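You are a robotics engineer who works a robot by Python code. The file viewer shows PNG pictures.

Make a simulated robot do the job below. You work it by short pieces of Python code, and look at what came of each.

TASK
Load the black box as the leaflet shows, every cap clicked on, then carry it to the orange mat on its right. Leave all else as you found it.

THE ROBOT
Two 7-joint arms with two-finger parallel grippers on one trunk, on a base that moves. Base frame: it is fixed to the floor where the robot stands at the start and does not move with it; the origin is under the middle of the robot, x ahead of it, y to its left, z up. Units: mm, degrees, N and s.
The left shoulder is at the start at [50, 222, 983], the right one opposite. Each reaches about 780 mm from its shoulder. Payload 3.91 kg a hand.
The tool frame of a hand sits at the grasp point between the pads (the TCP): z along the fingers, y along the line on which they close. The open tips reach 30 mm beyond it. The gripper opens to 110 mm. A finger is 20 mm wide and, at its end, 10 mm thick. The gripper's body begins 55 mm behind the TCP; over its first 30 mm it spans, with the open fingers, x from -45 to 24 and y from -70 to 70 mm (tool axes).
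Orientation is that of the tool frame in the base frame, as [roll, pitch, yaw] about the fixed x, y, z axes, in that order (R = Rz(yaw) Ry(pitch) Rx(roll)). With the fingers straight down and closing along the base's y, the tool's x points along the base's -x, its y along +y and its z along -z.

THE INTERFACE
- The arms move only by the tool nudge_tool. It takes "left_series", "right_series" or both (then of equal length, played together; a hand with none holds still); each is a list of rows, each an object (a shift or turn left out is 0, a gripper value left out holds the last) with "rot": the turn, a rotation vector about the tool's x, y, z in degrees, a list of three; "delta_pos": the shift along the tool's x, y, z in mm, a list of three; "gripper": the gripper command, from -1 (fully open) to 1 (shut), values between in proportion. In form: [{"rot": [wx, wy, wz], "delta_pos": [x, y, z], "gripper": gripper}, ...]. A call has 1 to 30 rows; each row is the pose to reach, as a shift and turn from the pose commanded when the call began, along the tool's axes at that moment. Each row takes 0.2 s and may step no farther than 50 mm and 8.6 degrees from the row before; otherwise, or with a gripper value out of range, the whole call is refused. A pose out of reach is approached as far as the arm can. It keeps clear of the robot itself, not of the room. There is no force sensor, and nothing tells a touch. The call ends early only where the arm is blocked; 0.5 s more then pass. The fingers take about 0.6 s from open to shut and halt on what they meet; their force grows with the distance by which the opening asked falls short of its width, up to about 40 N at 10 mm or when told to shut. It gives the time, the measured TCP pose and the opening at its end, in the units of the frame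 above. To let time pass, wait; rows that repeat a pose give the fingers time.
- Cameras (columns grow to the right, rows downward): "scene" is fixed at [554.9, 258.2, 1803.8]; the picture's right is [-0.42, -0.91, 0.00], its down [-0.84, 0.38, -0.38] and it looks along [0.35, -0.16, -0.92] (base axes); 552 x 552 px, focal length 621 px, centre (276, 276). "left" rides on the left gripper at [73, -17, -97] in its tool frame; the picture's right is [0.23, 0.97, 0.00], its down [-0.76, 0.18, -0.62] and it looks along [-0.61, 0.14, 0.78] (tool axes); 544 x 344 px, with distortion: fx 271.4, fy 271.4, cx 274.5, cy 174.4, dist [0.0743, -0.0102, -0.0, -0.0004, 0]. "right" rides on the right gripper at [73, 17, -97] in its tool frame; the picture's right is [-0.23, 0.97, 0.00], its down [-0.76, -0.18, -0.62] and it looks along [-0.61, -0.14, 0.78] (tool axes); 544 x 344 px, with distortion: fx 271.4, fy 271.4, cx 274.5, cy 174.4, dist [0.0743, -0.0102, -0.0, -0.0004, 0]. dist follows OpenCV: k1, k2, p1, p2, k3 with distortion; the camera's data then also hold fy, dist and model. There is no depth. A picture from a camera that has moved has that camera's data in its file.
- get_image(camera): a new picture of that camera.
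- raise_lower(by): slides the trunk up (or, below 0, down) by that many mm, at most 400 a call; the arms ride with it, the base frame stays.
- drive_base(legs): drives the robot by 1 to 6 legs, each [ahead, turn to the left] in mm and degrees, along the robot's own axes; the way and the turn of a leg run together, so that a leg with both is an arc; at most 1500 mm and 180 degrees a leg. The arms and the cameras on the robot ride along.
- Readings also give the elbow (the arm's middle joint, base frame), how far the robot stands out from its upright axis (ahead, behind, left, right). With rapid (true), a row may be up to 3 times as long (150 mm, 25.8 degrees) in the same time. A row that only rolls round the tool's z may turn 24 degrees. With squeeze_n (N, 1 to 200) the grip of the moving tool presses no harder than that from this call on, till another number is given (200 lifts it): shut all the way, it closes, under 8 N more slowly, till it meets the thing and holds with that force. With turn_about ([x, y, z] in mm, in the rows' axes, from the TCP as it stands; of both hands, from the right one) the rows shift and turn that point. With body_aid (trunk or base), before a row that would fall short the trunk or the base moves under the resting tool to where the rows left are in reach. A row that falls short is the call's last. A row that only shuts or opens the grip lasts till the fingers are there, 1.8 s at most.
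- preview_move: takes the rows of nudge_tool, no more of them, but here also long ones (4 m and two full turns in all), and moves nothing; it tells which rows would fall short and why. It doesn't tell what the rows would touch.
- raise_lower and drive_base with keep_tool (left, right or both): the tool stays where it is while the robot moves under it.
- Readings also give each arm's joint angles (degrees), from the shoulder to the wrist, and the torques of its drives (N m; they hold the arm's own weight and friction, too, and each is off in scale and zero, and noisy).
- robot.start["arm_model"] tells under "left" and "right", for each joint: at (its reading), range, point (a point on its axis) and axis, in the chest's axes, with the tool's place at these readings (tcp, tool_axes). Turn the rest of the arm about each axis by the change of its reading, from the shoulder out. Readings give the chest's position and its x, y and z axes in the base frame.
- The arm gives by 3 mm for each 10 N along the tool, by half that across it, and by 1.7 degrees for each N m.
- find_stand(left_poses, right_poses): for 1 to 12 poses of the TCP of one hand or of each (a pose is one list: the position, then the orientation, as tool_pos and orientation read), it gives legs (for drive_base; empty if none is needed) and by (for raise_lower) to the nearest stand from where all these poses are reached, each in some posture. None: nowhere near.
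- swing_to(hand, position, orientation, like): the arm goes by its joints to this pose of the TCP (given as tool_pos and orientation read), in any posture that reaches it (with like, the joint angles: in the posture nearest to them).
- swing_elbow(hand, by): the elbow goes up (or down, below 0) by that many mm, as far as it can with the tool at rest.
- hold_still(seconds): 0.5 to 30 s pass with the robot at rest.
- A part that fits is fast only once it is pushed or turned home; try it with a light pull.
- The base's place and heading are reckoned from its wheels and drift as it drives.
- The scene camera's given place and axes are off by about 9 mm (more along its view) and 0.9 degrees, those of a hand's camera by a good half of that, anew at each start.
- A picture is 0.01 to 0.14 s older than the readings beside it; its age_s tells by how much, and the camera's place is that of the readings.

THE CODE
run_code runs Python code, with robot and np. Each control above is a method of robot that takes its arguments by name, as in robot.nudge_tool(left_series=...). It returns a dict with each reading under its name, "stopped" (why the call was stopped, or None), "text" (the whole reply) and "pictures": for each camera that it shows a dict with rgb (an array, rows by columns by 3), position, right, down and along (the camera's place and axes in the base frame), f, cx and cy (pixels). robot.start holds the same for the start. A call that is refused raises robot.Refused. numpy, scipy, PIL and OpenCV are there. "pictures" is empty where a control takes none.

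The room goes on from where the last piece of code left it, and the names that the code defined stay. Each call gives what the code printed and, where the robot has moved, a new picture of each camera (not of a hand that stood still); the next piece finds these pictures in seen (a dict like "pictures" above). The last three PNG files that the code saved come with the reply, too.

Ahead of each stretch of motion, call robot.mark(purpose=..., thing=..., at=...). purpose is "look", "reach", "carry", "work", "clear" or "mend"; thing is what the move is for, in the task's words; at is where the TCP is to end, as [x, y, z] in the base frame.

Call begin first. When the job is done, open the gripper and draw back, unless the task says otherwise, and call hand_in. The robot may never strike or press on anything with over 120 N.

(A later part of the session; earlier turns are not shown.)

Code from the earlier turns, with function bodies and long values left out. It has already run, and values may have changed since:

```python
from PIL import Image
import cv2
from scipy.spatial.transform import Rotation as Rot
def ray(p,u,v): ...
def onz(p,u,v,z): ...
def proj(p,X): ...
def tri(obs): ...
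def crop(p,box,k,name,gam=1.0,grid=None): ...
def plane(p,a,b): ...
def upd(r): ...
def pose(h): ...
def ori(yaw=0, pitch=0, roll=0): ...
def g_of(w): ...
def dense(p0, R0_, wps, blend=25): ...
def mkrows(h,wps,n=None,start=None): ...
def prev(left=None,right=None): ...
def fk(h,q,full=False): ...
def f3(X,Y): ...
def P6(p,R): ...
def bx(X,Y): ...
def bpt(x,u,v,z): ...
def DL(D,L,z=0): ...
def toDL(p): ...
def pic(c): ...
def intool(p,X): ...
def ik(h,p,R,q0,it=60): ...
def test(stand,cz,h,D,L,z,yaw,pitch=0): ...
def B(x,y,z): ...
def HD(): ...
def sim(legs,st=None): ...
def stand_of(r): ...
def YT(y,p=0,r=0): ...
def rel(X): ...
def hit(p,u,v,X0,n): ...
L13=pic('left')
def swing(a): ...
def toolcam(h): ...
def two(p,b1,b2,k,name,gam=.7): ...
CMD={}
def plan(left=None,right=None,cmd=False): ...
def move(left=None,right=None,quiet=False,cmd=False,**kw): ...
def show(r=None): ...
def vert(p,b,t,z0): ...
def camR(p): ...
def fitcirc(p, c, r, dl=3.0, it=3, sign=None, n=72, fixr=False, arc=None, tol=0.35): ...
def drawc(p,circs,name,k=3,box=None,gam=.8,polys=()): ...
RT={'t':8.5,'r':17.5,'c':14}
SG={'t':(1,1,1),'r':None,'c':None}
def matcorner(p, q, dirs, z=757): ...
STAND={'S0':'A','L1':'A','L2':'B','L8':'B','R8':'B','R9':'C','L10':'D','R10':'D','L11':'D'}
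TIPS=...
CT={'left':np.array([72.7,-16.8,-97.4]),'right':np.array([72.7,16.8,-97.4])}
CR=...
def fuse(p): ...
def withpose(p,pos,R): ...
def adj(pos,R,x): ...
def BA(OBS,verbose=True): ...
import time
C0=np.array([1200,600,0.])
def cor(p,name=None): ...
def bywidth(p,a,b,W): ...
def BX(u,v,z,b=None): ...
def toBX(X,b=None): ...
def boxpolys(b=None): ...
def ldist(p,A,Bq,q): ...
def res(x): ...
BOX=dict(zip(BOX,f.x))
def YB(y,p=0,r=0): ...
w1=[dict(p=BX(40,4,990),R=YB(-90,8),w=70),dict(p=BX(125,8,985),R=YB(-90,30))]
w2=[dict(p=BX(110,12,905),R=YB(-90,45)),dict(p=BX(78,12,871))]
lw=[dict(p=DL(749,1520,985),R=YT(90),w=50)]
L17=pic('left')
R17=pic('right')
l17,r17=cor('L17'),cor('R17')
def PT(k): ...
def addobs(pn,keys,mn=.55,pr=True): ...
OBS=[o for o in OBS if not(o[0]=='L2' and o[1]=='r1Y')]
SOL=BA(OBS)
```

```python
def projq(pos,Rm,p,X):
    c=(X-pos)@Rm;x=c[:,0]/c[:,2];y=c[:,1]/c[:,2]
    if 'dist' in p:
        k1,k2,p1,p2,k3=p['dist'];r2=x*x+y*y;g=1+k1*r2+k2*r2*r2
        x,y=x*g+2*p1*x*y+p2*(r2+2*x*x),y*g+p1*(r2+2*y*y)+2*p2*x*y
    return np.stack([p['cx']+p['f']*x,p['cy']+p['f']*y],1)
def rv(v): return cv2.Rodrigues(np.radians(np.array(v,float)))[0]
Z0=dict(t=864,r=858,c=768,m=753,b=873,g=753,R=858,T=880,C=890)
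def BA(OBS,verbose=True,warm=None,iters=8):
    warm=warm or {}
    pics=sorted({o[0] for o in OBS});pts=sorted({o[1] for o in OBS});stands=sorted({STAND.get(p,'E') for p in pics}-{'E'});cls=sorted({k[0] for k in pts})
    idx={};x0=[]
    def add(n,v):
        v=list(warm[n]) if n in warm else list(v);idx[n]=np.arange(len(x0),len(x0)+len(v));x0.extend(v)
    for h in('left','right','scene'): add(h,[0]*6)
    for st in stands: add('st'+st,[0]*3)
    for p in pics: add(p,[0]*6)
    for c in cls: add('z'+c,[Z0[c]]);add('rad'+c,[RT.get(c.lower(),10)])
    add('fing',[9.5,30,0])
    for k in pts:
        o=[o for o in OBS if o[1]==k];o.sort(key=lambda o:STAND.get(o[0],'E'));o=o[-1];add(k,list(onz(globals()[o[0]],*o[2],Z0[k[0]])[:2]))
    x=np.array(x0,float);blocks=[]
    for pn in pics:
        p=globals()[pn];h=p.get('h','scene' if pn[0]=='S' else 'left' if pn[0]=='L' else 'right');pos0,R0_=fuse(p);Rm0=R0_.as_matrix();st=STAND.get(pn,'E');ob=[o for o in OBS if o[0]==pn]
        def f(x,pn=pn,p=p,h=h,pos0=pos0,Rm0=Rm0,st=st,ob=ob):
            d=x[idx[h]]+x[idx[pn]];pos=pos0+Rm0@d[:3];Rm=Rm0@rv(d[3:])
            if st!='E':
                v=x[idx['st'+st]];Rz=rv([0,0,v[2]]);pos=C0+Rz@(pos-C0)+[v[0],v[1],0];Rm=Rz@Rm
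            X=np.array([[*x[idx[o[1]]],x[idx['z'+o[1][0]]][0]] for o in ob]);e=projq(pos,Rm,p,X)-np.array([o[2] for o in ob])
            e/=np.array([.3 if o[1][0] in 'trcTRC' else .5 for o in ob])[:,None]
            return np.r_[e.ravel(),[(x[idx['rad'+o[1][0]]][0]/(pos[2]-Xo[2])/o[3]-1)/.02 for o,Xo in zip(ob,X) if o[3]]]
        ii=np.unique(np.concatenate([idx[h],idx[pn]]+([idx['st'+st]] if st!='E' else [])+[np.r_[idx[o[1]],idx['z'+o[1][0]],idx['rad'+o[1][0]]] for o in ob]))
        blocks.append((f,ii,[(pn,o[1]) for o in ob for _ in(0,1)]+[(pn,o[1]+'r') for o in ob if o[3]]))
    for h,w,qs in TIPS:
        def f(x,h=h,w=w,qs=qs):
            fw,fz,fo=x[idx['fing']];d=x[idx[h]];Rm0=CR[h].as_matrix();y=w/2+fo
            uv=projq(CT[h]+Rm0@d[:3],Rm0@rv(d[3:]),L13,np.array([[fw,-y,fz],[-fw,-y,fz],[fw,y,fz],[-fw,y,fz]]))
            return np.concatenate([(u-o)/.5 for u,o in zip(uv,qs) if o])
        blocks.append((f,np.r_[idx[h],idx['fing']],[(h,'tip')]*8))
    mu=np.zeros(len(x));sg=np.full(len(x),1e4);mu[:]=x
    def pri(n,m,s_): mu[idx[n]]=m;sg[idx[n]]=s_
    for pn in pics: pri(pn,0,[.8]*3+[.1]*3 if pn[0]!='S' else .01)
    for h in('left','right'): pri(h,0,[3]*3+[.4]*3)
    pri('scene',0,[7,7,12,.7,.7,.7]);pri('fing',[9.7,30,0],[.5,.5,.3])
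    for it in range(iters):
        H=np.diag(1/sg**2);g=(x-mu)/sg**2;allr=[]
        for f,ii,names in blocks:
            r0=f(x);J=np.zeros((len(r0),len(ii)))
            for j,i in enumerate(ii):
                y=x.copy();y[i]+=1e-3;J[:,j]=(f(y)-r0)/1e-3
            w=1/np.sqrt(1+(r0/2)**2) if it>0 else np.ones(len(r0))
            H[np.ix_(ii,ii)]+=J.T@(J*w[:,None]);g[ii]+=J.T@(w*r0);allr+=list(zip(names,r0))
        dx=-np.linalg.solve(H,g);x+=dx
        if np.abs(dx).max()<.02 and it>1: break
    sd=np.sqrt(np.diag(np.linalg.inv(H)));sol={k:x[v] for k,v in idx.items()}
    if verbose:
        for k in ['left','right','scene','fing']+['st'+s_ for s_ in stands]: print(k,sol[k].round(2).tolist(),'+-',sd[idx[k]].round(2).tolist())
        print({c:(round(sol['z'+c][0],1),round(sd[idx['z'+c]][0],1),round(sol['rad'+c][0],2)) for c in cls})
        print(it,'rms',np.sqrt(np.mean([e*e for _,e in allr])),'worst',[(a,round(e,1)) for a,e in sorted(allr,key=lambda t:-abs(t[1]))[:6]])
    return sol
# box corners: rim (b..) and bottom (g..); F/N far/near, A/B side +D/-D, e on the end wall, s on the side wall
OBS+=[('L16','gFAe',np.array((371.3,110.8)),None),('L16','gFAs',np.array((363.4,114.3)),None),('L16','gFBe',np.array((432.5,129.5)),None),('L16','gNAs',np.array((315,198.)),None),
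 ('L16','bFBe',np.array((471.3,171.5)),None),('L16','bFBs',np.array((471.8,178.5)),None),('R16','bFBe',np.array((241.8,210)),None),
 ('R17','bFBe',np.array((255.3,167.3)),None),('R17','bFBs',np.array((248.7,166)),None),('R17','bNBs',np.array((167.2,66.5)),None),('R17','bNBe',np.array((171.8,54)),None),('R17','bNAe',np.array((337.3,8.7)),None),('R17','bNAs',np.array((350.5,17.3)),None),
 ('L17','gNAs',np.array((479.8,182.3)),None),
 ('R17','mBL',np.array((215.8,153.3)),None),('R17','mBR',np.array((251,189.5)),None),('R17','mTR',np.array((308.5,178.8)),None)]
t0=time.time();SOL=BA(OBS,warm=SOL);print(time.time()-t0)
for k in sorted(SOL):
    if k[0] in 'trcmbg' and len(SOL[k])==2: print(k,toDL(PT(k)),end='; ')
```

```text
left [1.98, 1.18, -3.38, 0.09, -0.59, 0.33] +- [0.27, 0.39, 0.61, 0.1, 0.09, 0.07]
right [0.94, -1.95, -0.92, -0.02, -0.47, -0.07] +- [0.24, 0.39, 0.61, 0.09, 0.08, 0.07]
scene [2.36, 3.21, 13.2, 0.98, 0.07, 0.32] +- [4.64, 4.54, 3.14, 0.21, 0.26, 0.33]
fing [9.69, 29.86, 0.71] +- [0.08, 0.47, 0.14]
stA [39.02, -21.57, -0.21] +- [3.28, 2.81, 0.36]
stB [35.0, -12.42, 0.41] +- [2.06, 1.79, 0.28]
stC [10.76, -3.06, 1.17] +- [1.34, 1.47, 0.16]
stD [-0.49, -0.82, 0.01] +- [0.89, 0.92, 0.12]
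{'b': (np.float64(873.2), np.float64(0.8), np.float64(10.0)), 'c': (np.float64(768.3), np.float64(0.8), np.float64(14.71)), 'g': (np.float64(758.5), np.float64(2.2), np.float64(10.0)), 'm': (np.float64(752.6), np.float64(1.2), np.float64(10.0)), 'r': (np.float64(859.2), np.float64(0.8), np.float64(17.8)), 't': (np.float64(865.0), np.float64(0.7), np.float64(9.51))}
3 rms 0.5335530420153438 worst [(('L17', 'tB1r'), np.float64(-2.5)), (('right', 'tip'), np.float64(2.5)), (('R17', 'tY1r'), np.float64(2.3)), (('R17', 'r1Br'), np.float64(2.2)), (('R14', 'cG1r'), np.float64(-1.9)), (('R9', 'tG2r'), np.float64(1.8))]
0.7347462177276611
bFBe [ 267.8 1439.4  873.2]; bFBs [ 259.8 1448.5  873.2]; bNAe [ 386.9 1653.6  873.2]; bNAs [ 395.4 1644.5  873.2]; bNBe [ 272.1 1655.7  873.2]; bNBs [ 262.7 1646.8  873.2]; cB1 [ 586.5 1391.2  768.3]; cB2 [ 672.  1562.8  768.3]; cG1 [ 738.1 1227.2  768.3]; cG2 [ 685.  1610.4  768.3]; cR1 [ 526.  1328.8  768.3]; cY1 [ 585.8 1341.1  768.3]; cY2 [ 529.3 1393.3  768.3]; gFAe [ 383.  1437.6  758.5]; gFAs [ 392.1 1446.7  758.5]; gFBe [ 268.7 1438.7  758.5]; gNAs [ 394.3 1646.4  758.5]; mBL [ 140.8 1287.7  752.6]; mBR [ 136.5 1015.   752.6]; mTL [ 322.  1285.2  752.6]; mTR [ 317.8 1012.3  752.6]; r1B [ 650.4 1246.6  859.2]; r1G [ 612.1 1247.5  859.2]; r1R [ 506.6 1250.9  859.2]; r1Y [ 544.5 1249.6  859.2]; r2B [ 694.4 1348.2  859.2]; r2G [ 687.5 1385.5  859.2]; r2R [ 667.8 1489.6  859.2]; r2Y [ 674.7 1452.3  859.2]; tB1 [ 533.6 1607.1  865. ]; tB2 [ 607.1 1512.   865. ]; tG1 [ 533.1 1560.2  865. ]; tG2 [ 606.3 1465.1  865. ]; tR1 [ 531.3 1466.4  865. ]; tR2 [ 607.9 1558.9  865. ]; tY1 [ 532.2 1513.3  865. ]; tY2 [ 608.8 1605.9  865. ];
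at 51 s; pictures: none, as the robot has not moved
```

```python
BOX=dict(D=327.6,L=1546.5,a=-0.9,hl=108.,hw=66.2,c=9.,top=873.2)
l12,l16,l17,r16,r17=[cor(n) for n in('L12','L16','L17','R16','R17')]
X,e=tri([(r16,241.5,77.5),(r17,283,182.7)]);print('mark',toBX(X),e)
for z in (955,958,961): print(z,toBX(onz(r17,283,182.7,z)),toBX(onz(r17,300,211.3,z)),toBX(onz(r16,241.5,77.5,z)),np.linalg.norm(onz(r17,292,212.7,z)-onz(r17,307.6,210,z)))
for u in (76,80):print(toBX(hit(r17,272,148.5,BX(u,0,0),BX(1,0,0)-BX(0,0,0))))
for u in (102,104):print(toBX(hit(r17,255,70,BX(u,0,0),BX(1,0,0)-BX(0,0,0))))
print('leg top L16',toBX(hit(l16,442,176,BX(-103,0,0),BX(1,0,0)-BX(0,0,0))))
for z in (866,870,874):
    print(z,'L17',[toDL(onz(l17,*q,z)) for q in [(241.5,179.5),(262,182.3),(253,100),(286.5,90),(307.5,1)]])
    print('   L16',[toDL(onz(l16,*q,z)) for q in [(82,69.5),(104,74),(90.5,132)]],'L12',[toDL(onz(l12,*q,z)) for q in [(0,121),(50,168.5)]])
print('cap side',vert(l17,(306,115.5),(306,121.5),756))
```

```text
mark [ 53.2   0.7 962.3] [0.1, 0.1]
955 [ 33.1  -1.9 955. ] [-76.2  -1.4 955. ] [ 50.9  -0.9 955. ] 19.00200395434266
958 [ 41.4  -0.8 958. ] [-63.5  -0.3 958. ] [ 51.9  -0.3 958. ] 18.249718057136786
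961 [ 49.7   0.4 961. ] [-50.9   0.9 961. ] [ 52.8   0.3 961. ] 17.49743215993089
[ 76.   -0.4 944.2]
[ 80.    0.2 946.3]
[102.   -0.9 898.1]
[104.   -0.5 900. ]
leg top L16 [-103.    -2.8  898.4]
866 L17 [array([ 761.1, 1631.1,  866. ]), array([ 738.7, 1630.2,  866. ]), array([ 763.9, 1539.7,  866. ]), array([ 737.5, 1524.8,  866. ]), array([ 738.4, 1461.3,  866. ])]
   L16 [array([ 760. , 1454.3,  866. ]), array([ 738.6, 1451.9,  866. ]), array([ 760.1, 1534.6,  866. ])] L12 [array([ 763.9, 1551.7,  866. ]), array([ 762.5, 1625.1,  866. ])]
870 L17 [array([ 761.2, 1627.7,  870. ]), array([ 739.2, 1626.9,  870. ]), array([ 763.9, 1538. ,  870. ]), array([ 738. , 1523.4,  870. ]), array([ 738.9, 1461. ,  870. ])]
   L16 [array([ 757.7, 1452.2,  870. ]), array([ 736.7, 1449.9,  870. ]), array([ 757.9, 1531.5,  870. ])] L12 [array([ 759.2, 1550.7,  870. ]), array([ 757.9, 1623.1,  870. ])]
874 L17 [array([ 761.3, 1624.4,  874. ]), array([ 739.7, 1623.6,  874. ]), array([ 764. , 1536.2,  874. ]), array([ 738.5, 1521.9,  874. ]), array([ 739.4, 1460.6,  874. ])]
   L16 [array([ 755.5, 1450.2,  874. ]), array([ 734.7, 1447.9,  874. ]), array([ 755.7, 1528.4,  874. ])] L12 [array([ 754.5, 1549.7,  874. ]), array([ 753.2, 1621.2,  874. ])]
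cap side (array([ 689.2, 1593.6,  756. ]), array([ 690.5, 1594.3,  772.5]))
at 51 s; pictures: none, as the robot has not moved
```

```python
def blend(h,k=.5):
    p,Q=pose(h);pc,Qc=CMD[h];CMD[h]=(pc+k*(p-pc),Qc*Rot.from_rotvec(k*(Qc.inv()*Q).as_rotvec()))
def sync(h,pc,k=.5):
    p,Q=pc['tp'],pc['tR'];c,Qc=CMD[h];CMD[h]=(c+k*(p-c),Qc*Rot.from_rotvec(k*(Qc.inv()*Q).as_rotvec()))
sync('left',l17,.85);sync('right',r17,.85)
r=move(left=[dict(p=DL(749.8,1541.5,925),R=YT(90),w=40),dict(p=DL(749.8,1541.5,884),v=21)],cmd=True)
L18=pic('left');l18=cor('L18')
print([toDL(onz(l18,*q,866)) for q in [(235,215),(275,215)]])
drawc(l18,[],'a.png',gam=1.2,polys=[[DL(d,l,866) for d,l in [(738.7,1453),(738.7,1630),(761,1630),(761,1453)]]])
```

```text
t 52.2 stopped None chest [1290.3, 1085.7, 1100.4]
  left DL [ 747.5 1542.8  886.2] yaw 90.0 pitch -0.0 roll 0.0 w 39.8 dev [-2.3  1.3  2.2] q [112.0, 110.0, -111.0, 119.0, -97.0, 93.0, 32.0]
  right DL [ 337.7 1674.2  983.5] yaw -91.3 pitch 30.0 roll 0.2 w 69.9 dev [-0.3 -1.5 -1.2] q [113.0, 7.0, -93.0, 130.0, -102.0, 82.0, -75.0]
[array([ 761.2, 1600.2,  866. ]), array([ 736.1, 1594.5,  866. ])]
at 52 s; pictures: scene, left, a.png
```

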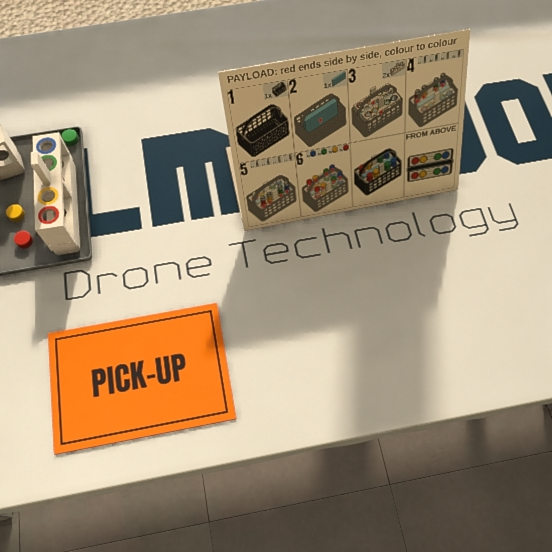

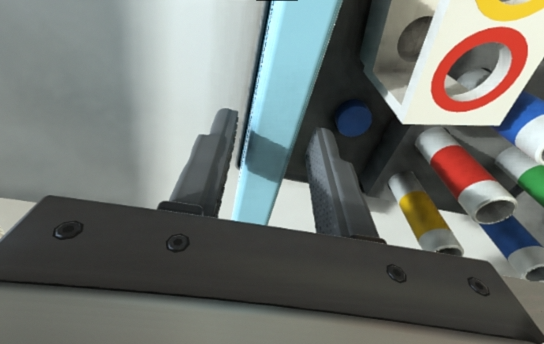

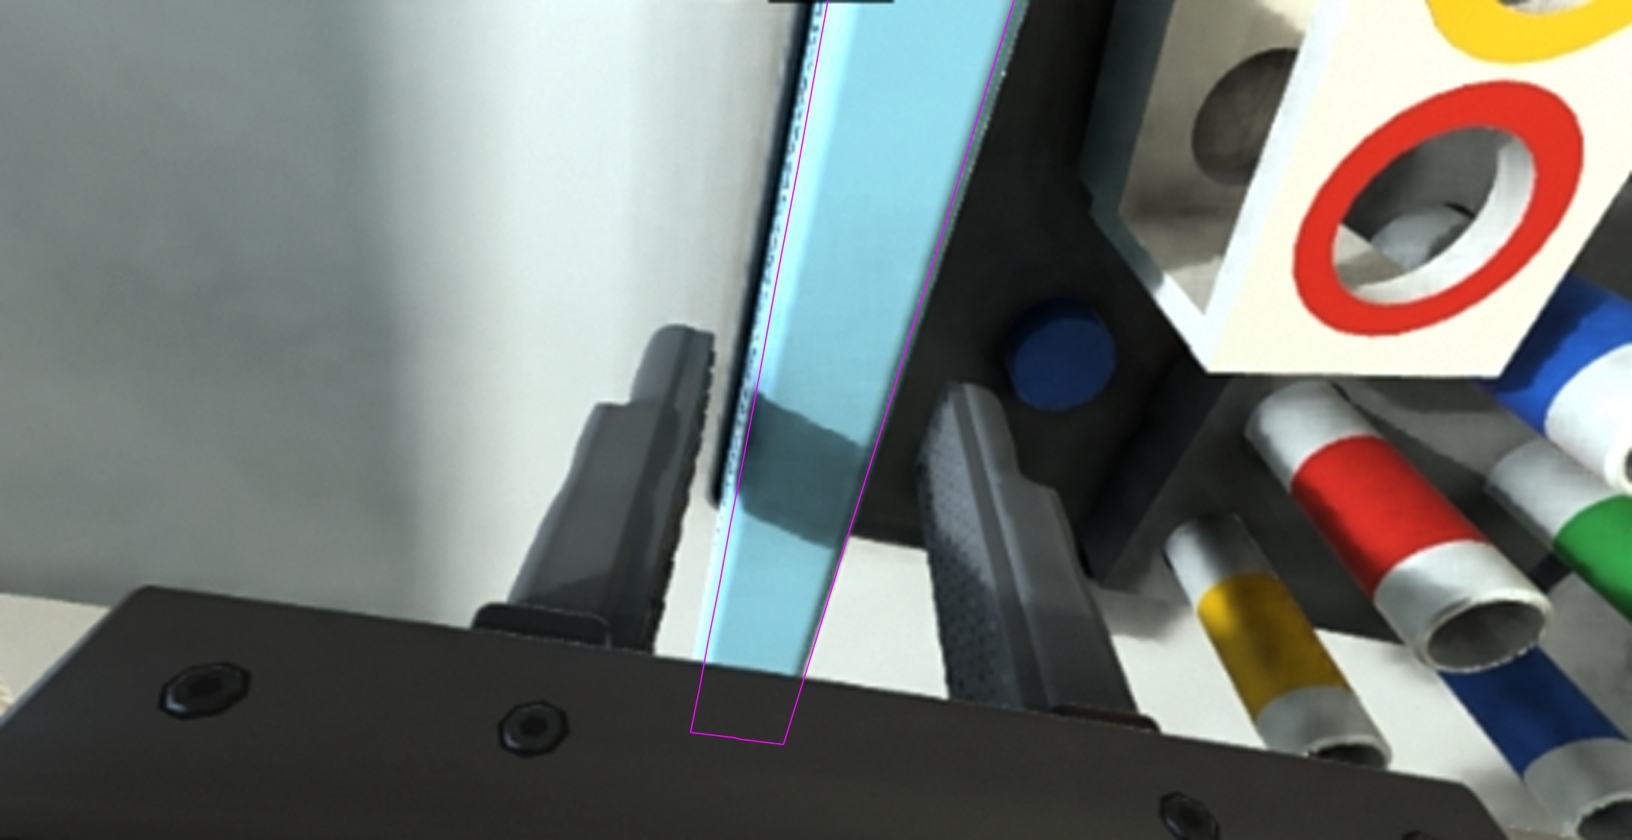

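```python
print(toDL(l18['tp']));print([intool(l18,onz(l18,*q,864)) for q in [(272,1),(341,1),(232,219),(266.5,225)]])
sync('left',l18,.6)
r=move(left=[dict(p=DL(750.3,1541.5,883.5),w=0,n=2)],cmd=True)
L19=pic('left');l19=cor('L19');print(toDL(l19['tp']))
crop(L19,(160,0,400,240),4,'a.png',1.2,10)
```

```text
[ 748.7 1542.6  885.9]
[array([ 60.2, -13.5,  21.9]), array([65.6, 11.9, 21.9]), array([-64. , -13.9,  22. ]), array([-64.9,   9.5,  22. ])]
t 52.9 stopped None chest [1292.1, 1086.5, 1100.3]
  left DL [ 749.4 1542.1  884.9] yaw 89.9 pitch -0.0 roll 0.1 w 23.5 dev [-0.9  0.6  1.4] q [112.0, 110.0, -111.0, 119.0, -97.0, 93.0, 32.0]
  right DL [ 337.5 1674.6  983.8] yaw -91.3 pitch 30.1 roll 0.2 w 69.9 dev [-0.5 -1.2 -0.9] q [113.0, 7.0, -93.0, 130.0, -102.0, 82.0, -75.0]
[ 749.9 1542.4  885. ]
at 53 s; pictures: scene, left, a.png
```

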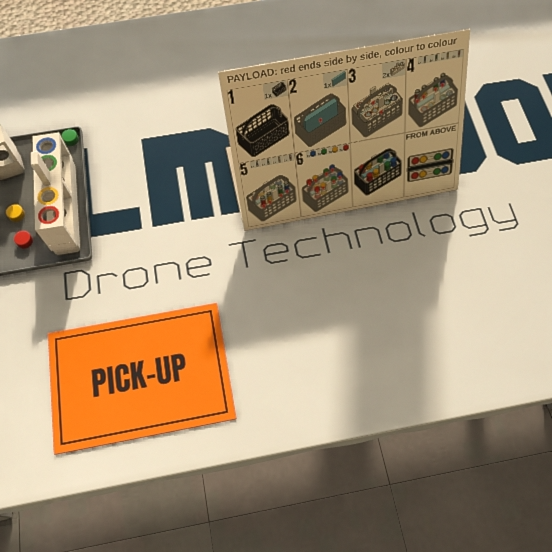

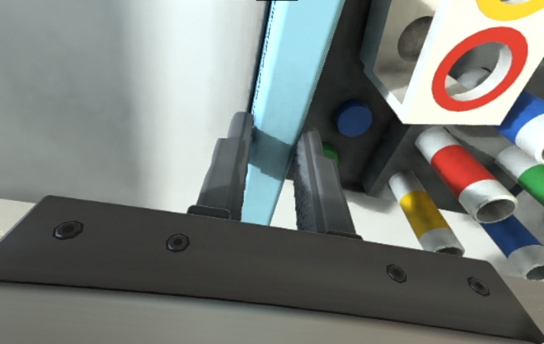

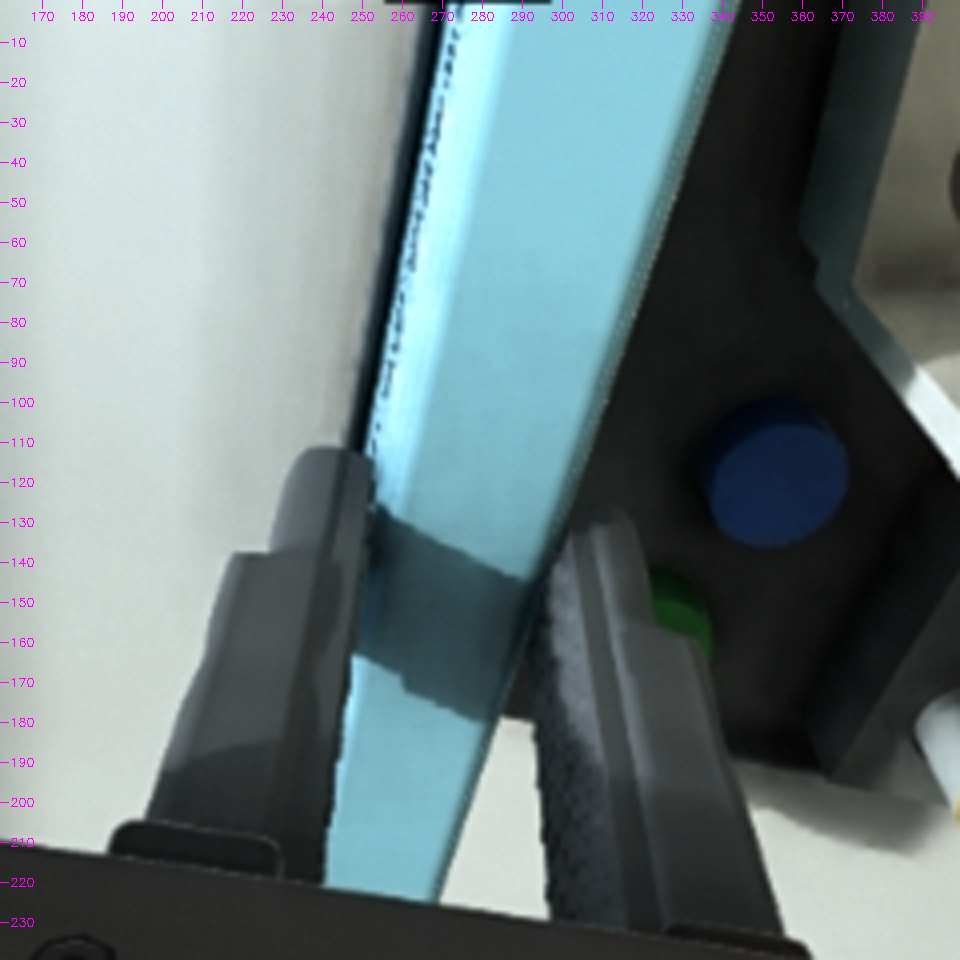

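```python
def shift(a,b,box):
    x0,y0,x1,y1=box;f=lambda p:cv2.cvtColor(p['rgb'][y0:y1,x0:x1],cv2.COLOR_RGB2GRAY).astype(np.float32)
    return cv2.phaseCorrelate(f(a),f(b),cv2.createHanningWindow((x1-x0,y1-y0),cv2.CV_32F))[0]
print(shift(L18,L19,(390,0,544,128)))
sync('left',l19,.5)
al=np.radians(13)
def packpose(h,u=-3): return dict(p=BX(u,0.3+(129+h)*np.sin(al),759.2+(129+h)*np.cos(al)),R=YB(90,0,13))
wl=[dict(p=DL(750.3,1542,900),v=16),dict(p=DL(750,1548,1000),v=35),dict(p=DL(715,1548,1032),v=35),dict(packpose(146),v=40),dict(packpose(100),v=25)]
prev(left=wl+[packpose(18)])
robot.mark(purpose='carry',thing='cold pack',at=[float(x) for x in packpose(18)['p']])
r=move(left=wl,cmd=True)
L20=pic('left');R20=pic('right');l20,r20=cor('L20'),cor('R20')
def held(p,pts): return [[p['tp']+p['tR'].apply(q) for q in P] for P in pts]
PK=[[(x,y,z) for x,y in [(89,12),(-88,12),(-88,-12),(89,-12),(89,12)]] for z in (19,129)]
a=drawc(l20,[],None,polys=boxpolys()+held(l20,PK),gam=.6);b=drawc(r20,[],None,polys=boxpolys()+held(l20,PK),gam=.6)
Image.fromarray(np.vstack([a,b])).save('a.png')
```

```text
(0.38386388595655774, -0.266444210547931)
every row is in reach
t 56.7 stopped None chest [1290.5, 1085.0, 1098.5]
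  left DL [ 378.7 1538.2  978.6] yaw 89.4 pitch 0.2 roll 12.6 w 23.5 dev [-0.7 -4.5 -3.7] q [97.0, 48.0, -85.0, 115.0, -81.0, 85.0, 89.0]
  right DL [ 337.8 1673.8  983.5] yaw -91.3 pitch 30.0 roll 0.2 w 69.9 dev [-0.2 -1.9 -1.2] q [113.0, 7.0, -93.0, 130.0, -102.0, 82.0, -75.0]
at 57 s; pictures: scene, left, a.png
```

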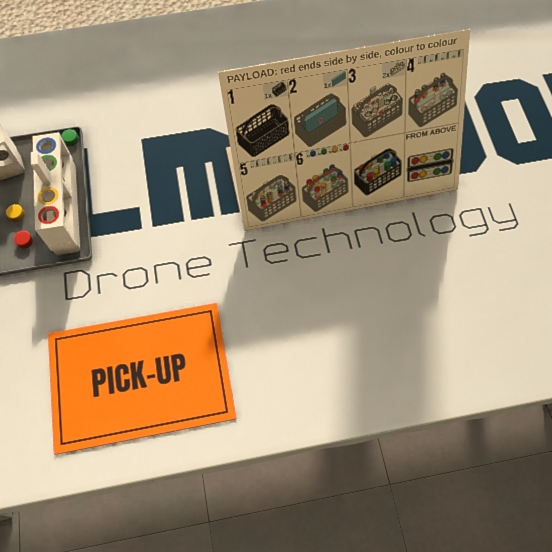

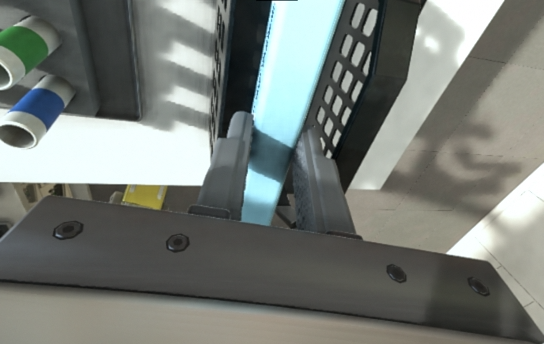

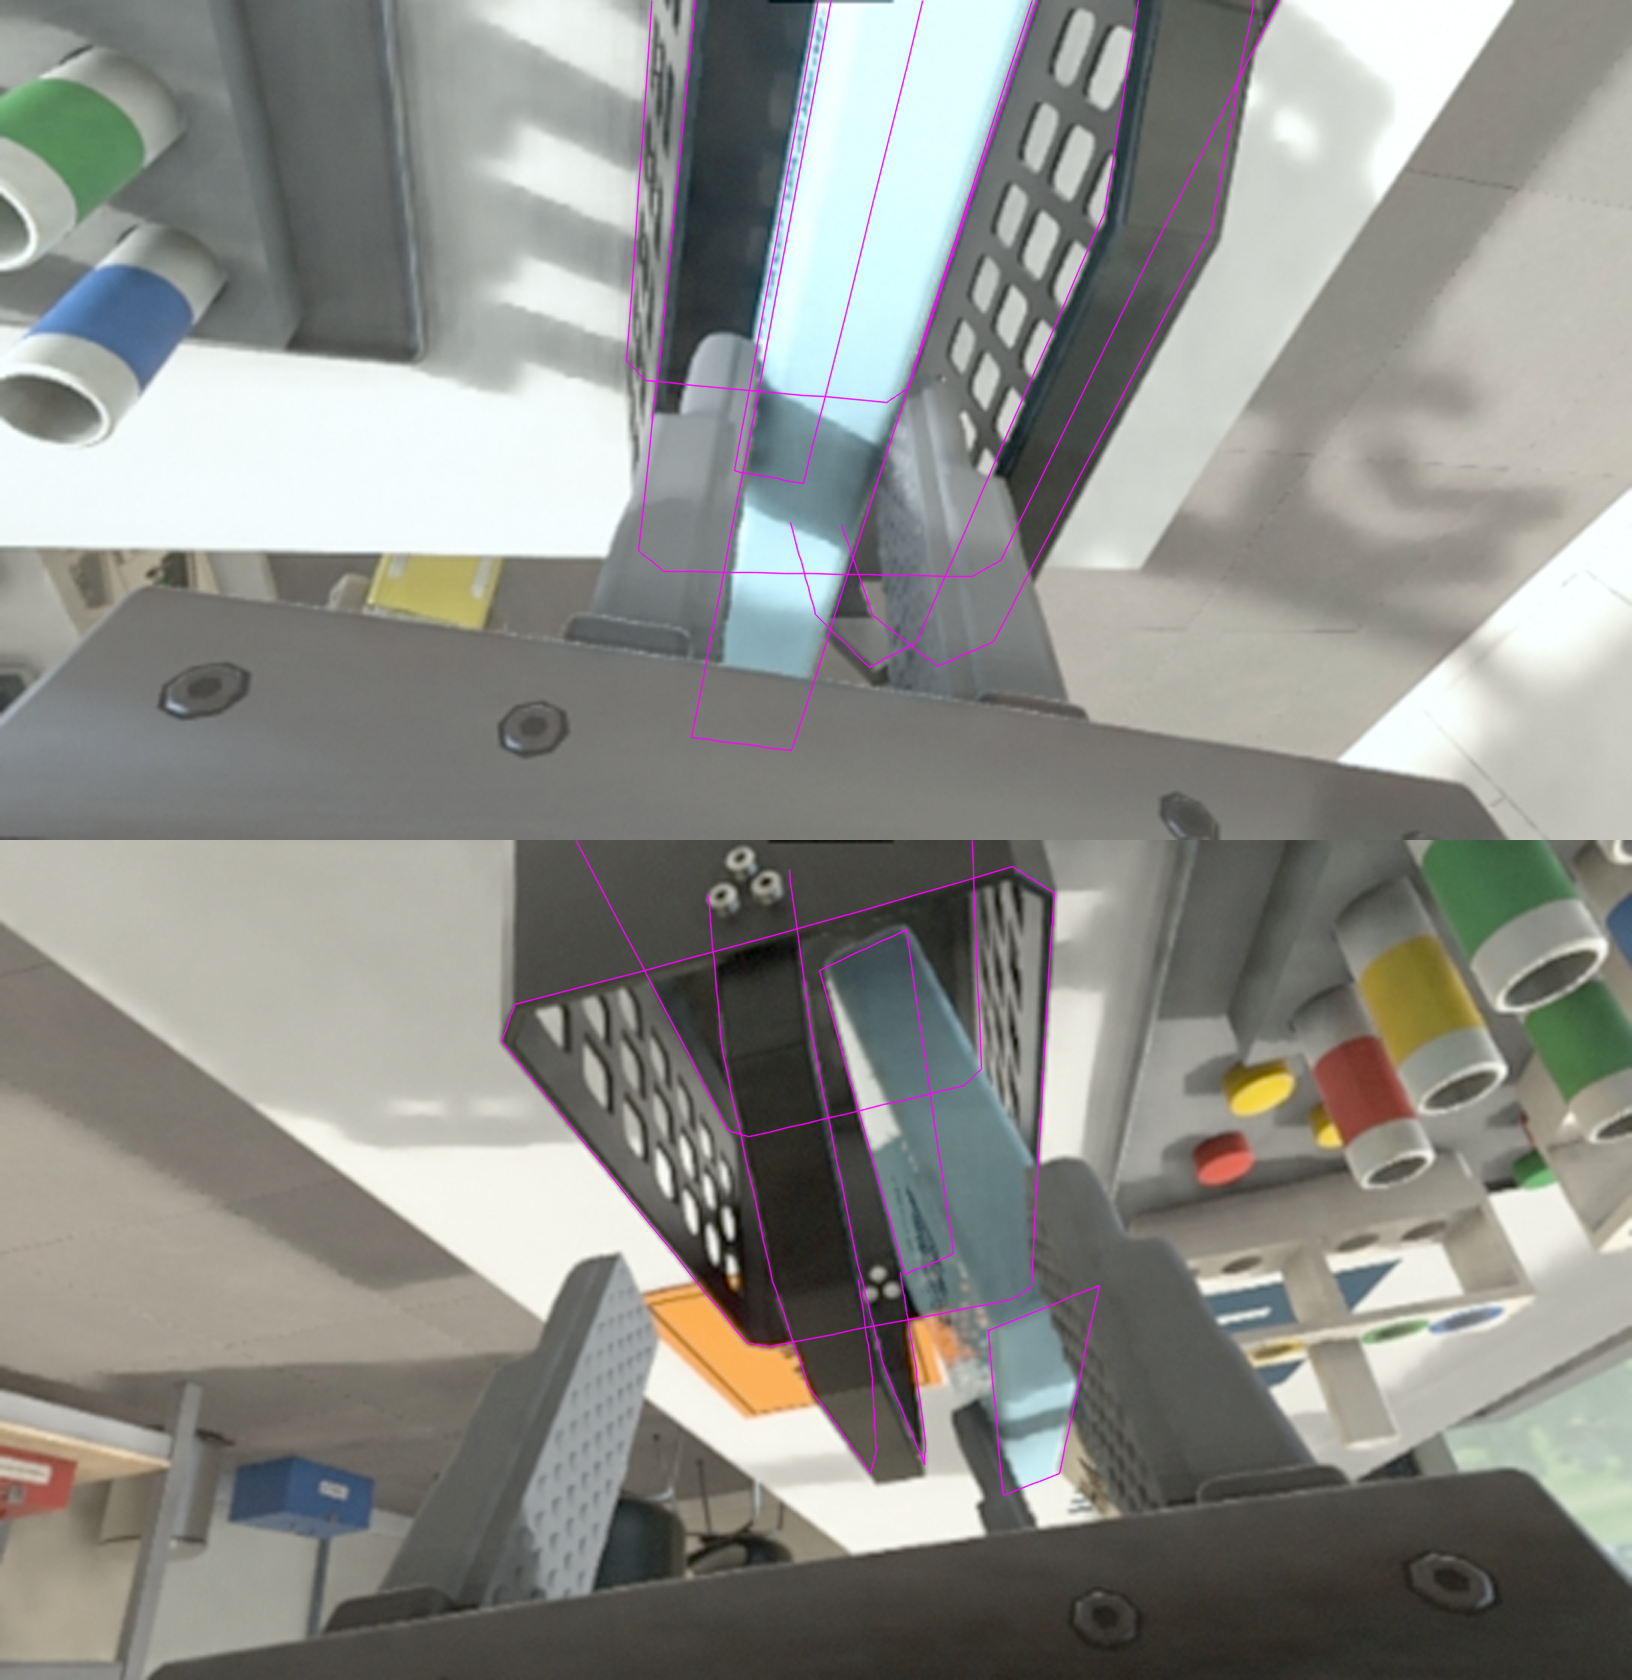

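```python
print(toBX(l20['tp']))
sync('left',l20,.8)
def boxpolys(b=None):
    b=b or BOX;l,w,c=b['hl'],b['hw'],b['c']
    o=[(l,w-c),(l-c,w),(-l+c,w),(-l,w-c),(-l,-w+c),(-l+c,-w),(l-c,-w),(l,-w+c),(l,w-c)]
    H=[(-104,850),(-103,899),(-78,945),(-51,962),(51,962),(78,945),(103,899),(104,850)]
    return [[BX(u,v,z,b) for u,v in o] for z in (757,b['top'])]+[[BX(u,v,z,b) for u,z in H] for v in(-10,10)]
r=move(left=[dict(packpose(40),v=30),dict(packpose(18),v=11)],cmd=True)
L21=pic('left');R21=pic('right');l21,r21=cor('L21'),cor('R21');print(toBX(l21['tp']),toBX(packpose(18)['p']))
a=drawc(l21,[],None,polys=boxpolys()+held(l21,PK),gam=.6);b=drawc(r21,[],None,gam=.6)
Image.fromarray(np.vstack([a,b])).save('a.png')
```

```text
[ -7.5  51.7 979.5]
t 57.9 stopped None chest [1290.5, 1085.0, 1098.5]
  left DL [ 360.5 1542.1  902.3] yaw 89.1 pitch -0.0 roll 13.1 w 23.5 dev [-0.4 -0.9 -0.1] q [88.0, 46.0, -90.0, 116.0, -92.0, 76.0, 91.0]
  right DL [ 337.7 1673.8  983.5] yaw -91.3 pitch 30.0 roll 0.2 w 69.9 dev [-0.3 -2.  -1.2] q [113.0, 7.0, -93.0, 130.0, -102.0, 82.0, -75.0]
[ -4.1  33.1 901.8] [ -3.   33.4 902.4]
at 58 s; pictures: scene, left, a.png
```

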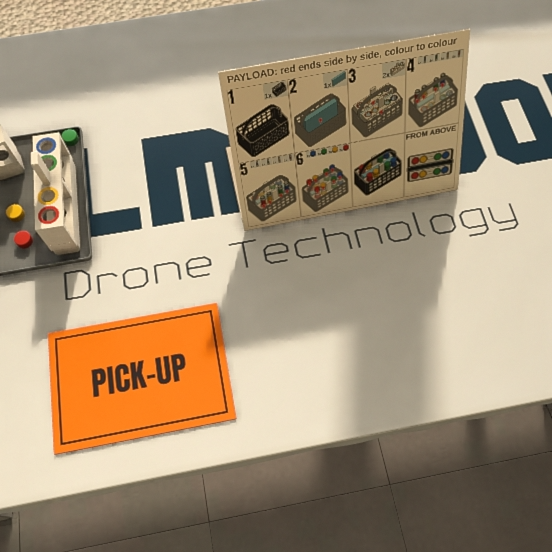

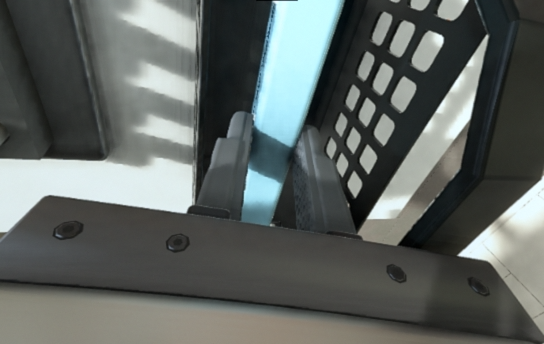

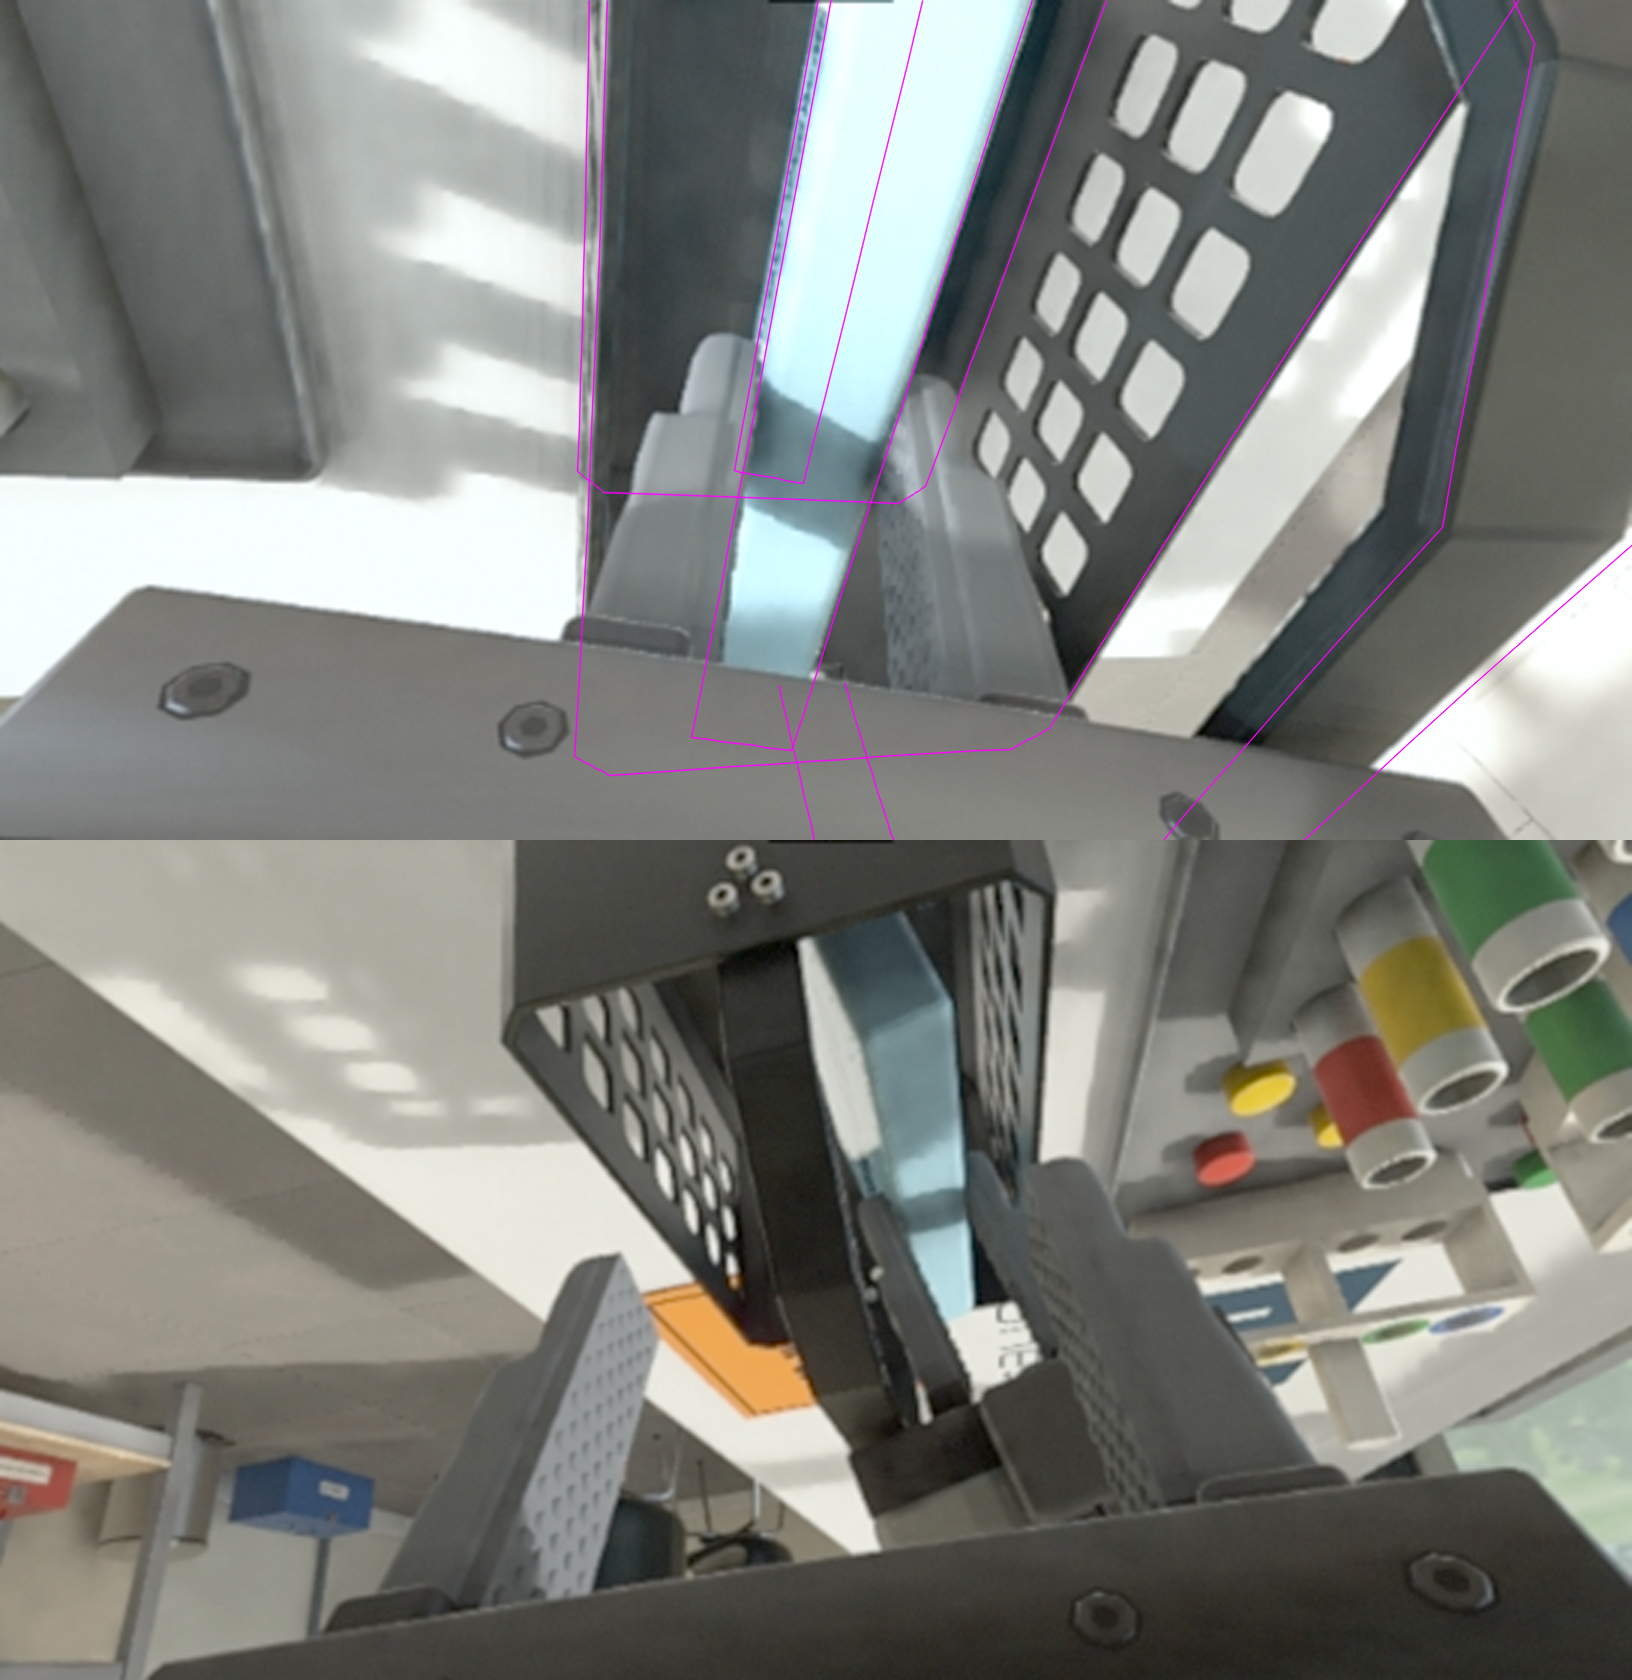

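```python
sync('right',r21,.7)
robot.mark(purpose='reach',thing='cold pack',at=[float(x) for x in BX(79,11.5,872)])
r=move(right=[dict(p=BX(128,11.5,922),R=YB(-90,45),w=68,v=30),dict(p=BX(79,11.5,872),v=20)],cmd=True)
L22=pic('left');R22=pic('right');l22,r22=cor('L22'),cor('R22');print(toBX(r22['tp']))
a=drawc(l22,[],None,gam=.6);b=drawc(r22,[],None,gam=.6,polys=held(l22,PK))
Image.fromarray(np.vstack([a,b])).save('a.png')
```

```text
t 59.6 stopped None chest [1290.5, 1085.1, 1098.5]
  left DL [ 360.6 1542.2  902.8] yaw 88.9 pitch -0.0 roll 13.1 w 23.5 dev [-0.3 -0.8  0.4] q [88.0, 46.0, -90.0, 116.0, -92.0, 76.0, 91.0]
  right DL [ 340.7 1627.1  871.4] yaw -90.9 pitch 45.1 roll 0.0 w 67.8 dev [ 0.4  1.8 -0.6] q [103.0, -3.0, -118.0, 126.0, -140.0, 79.0, -57.0]
[ 80.9  11.7 871.3]
at 60 s; pictures: scene, right, a.png
```

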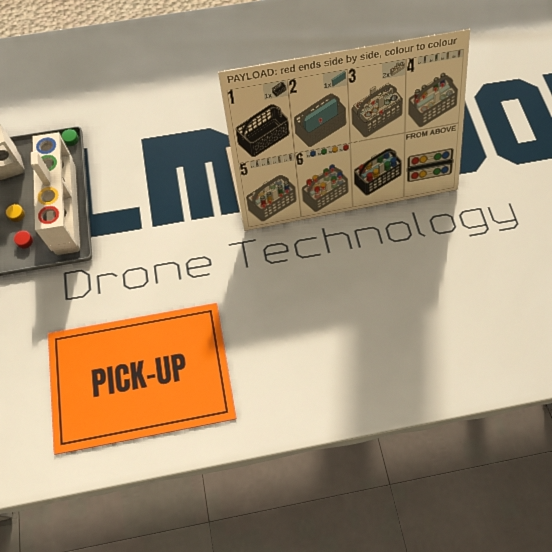

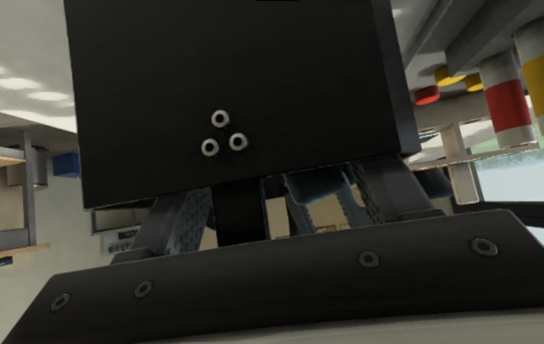

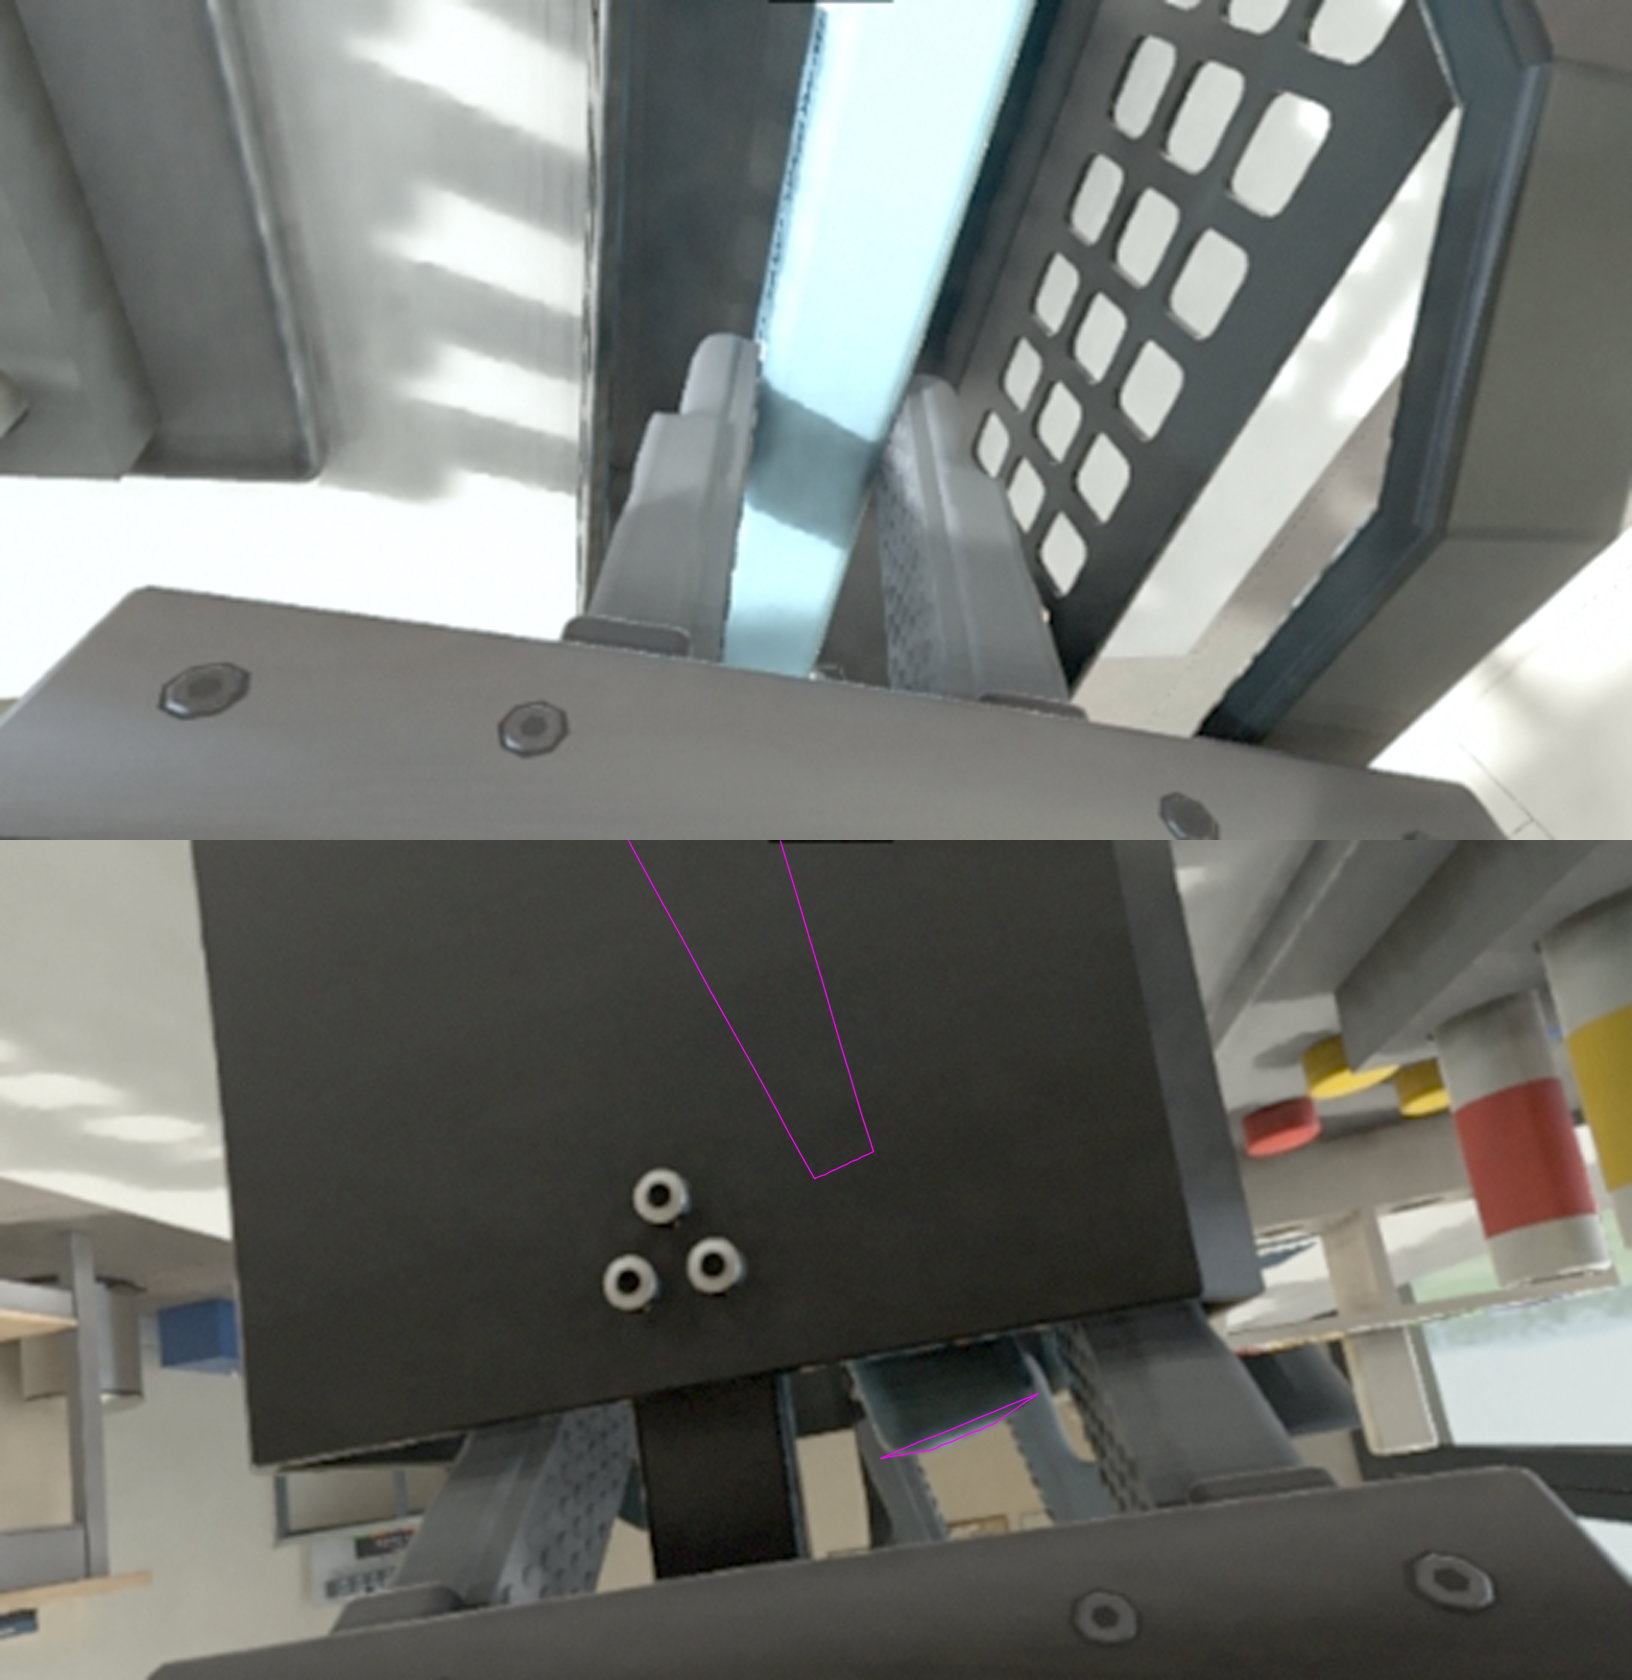

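```python
robot.mark(purpose='carry',thing='cold pack',at=[float(x) for x in l22['tp']])
sync('left',l22,.3);sync('right',r22,.5)
r=move(left=[dict(n=2),dict(w=30,n=3)],right=[dict(w=59,n=5)],cmd=True)
L23=pic('left');R23=pic('right');l23,r23=cor('L23'),cor('R23')
def packpoly(v0,a,u=-4):
    a=np.radians(a);f=lambda s_,t:(v0-s_*np.cos(a)+t*np.sin(a),756.5+s_*np.sin(a)+t*np.cos(a))
    return [[BX(u+du,*f(s_,t)) for du,s_ in [(88.5,0),(-88.5,0),(-88.5,24),(88.5,24),(88.5,0)]] for t in (0,110)]
a=drawc(l23,[],None,gam=.6,polys=packpoly(12,15));b=drawc(r23,[],None,gam=.6)
Image.fromarray(np.vstack([a,b])).save('a.png')
```

```text
t 60.9 stopped None chest [1290.5, 1085.3, 1098.5]
  left DL [ 360.5 1541.8  903.1] yaw 89.2 pitch -0.0 roll 13.1 w 29.7 dev [-0.5 -0.9  0.6] q [88.0, 46.0, -90.0, 116.0, -92.0, 76.0, 91.0]
  right DL [ 340.6 1627.1  871.2] yaw -90.9 pitch 45.0 roll 0.0 w 58.7 dev [ 0.2  0.9 -0.4] q [103.0, -3.0, -118.0, 126.0, -140.0, 78.0, -57.0]
at 61 s; pictures: scene, right, left, a.png
```

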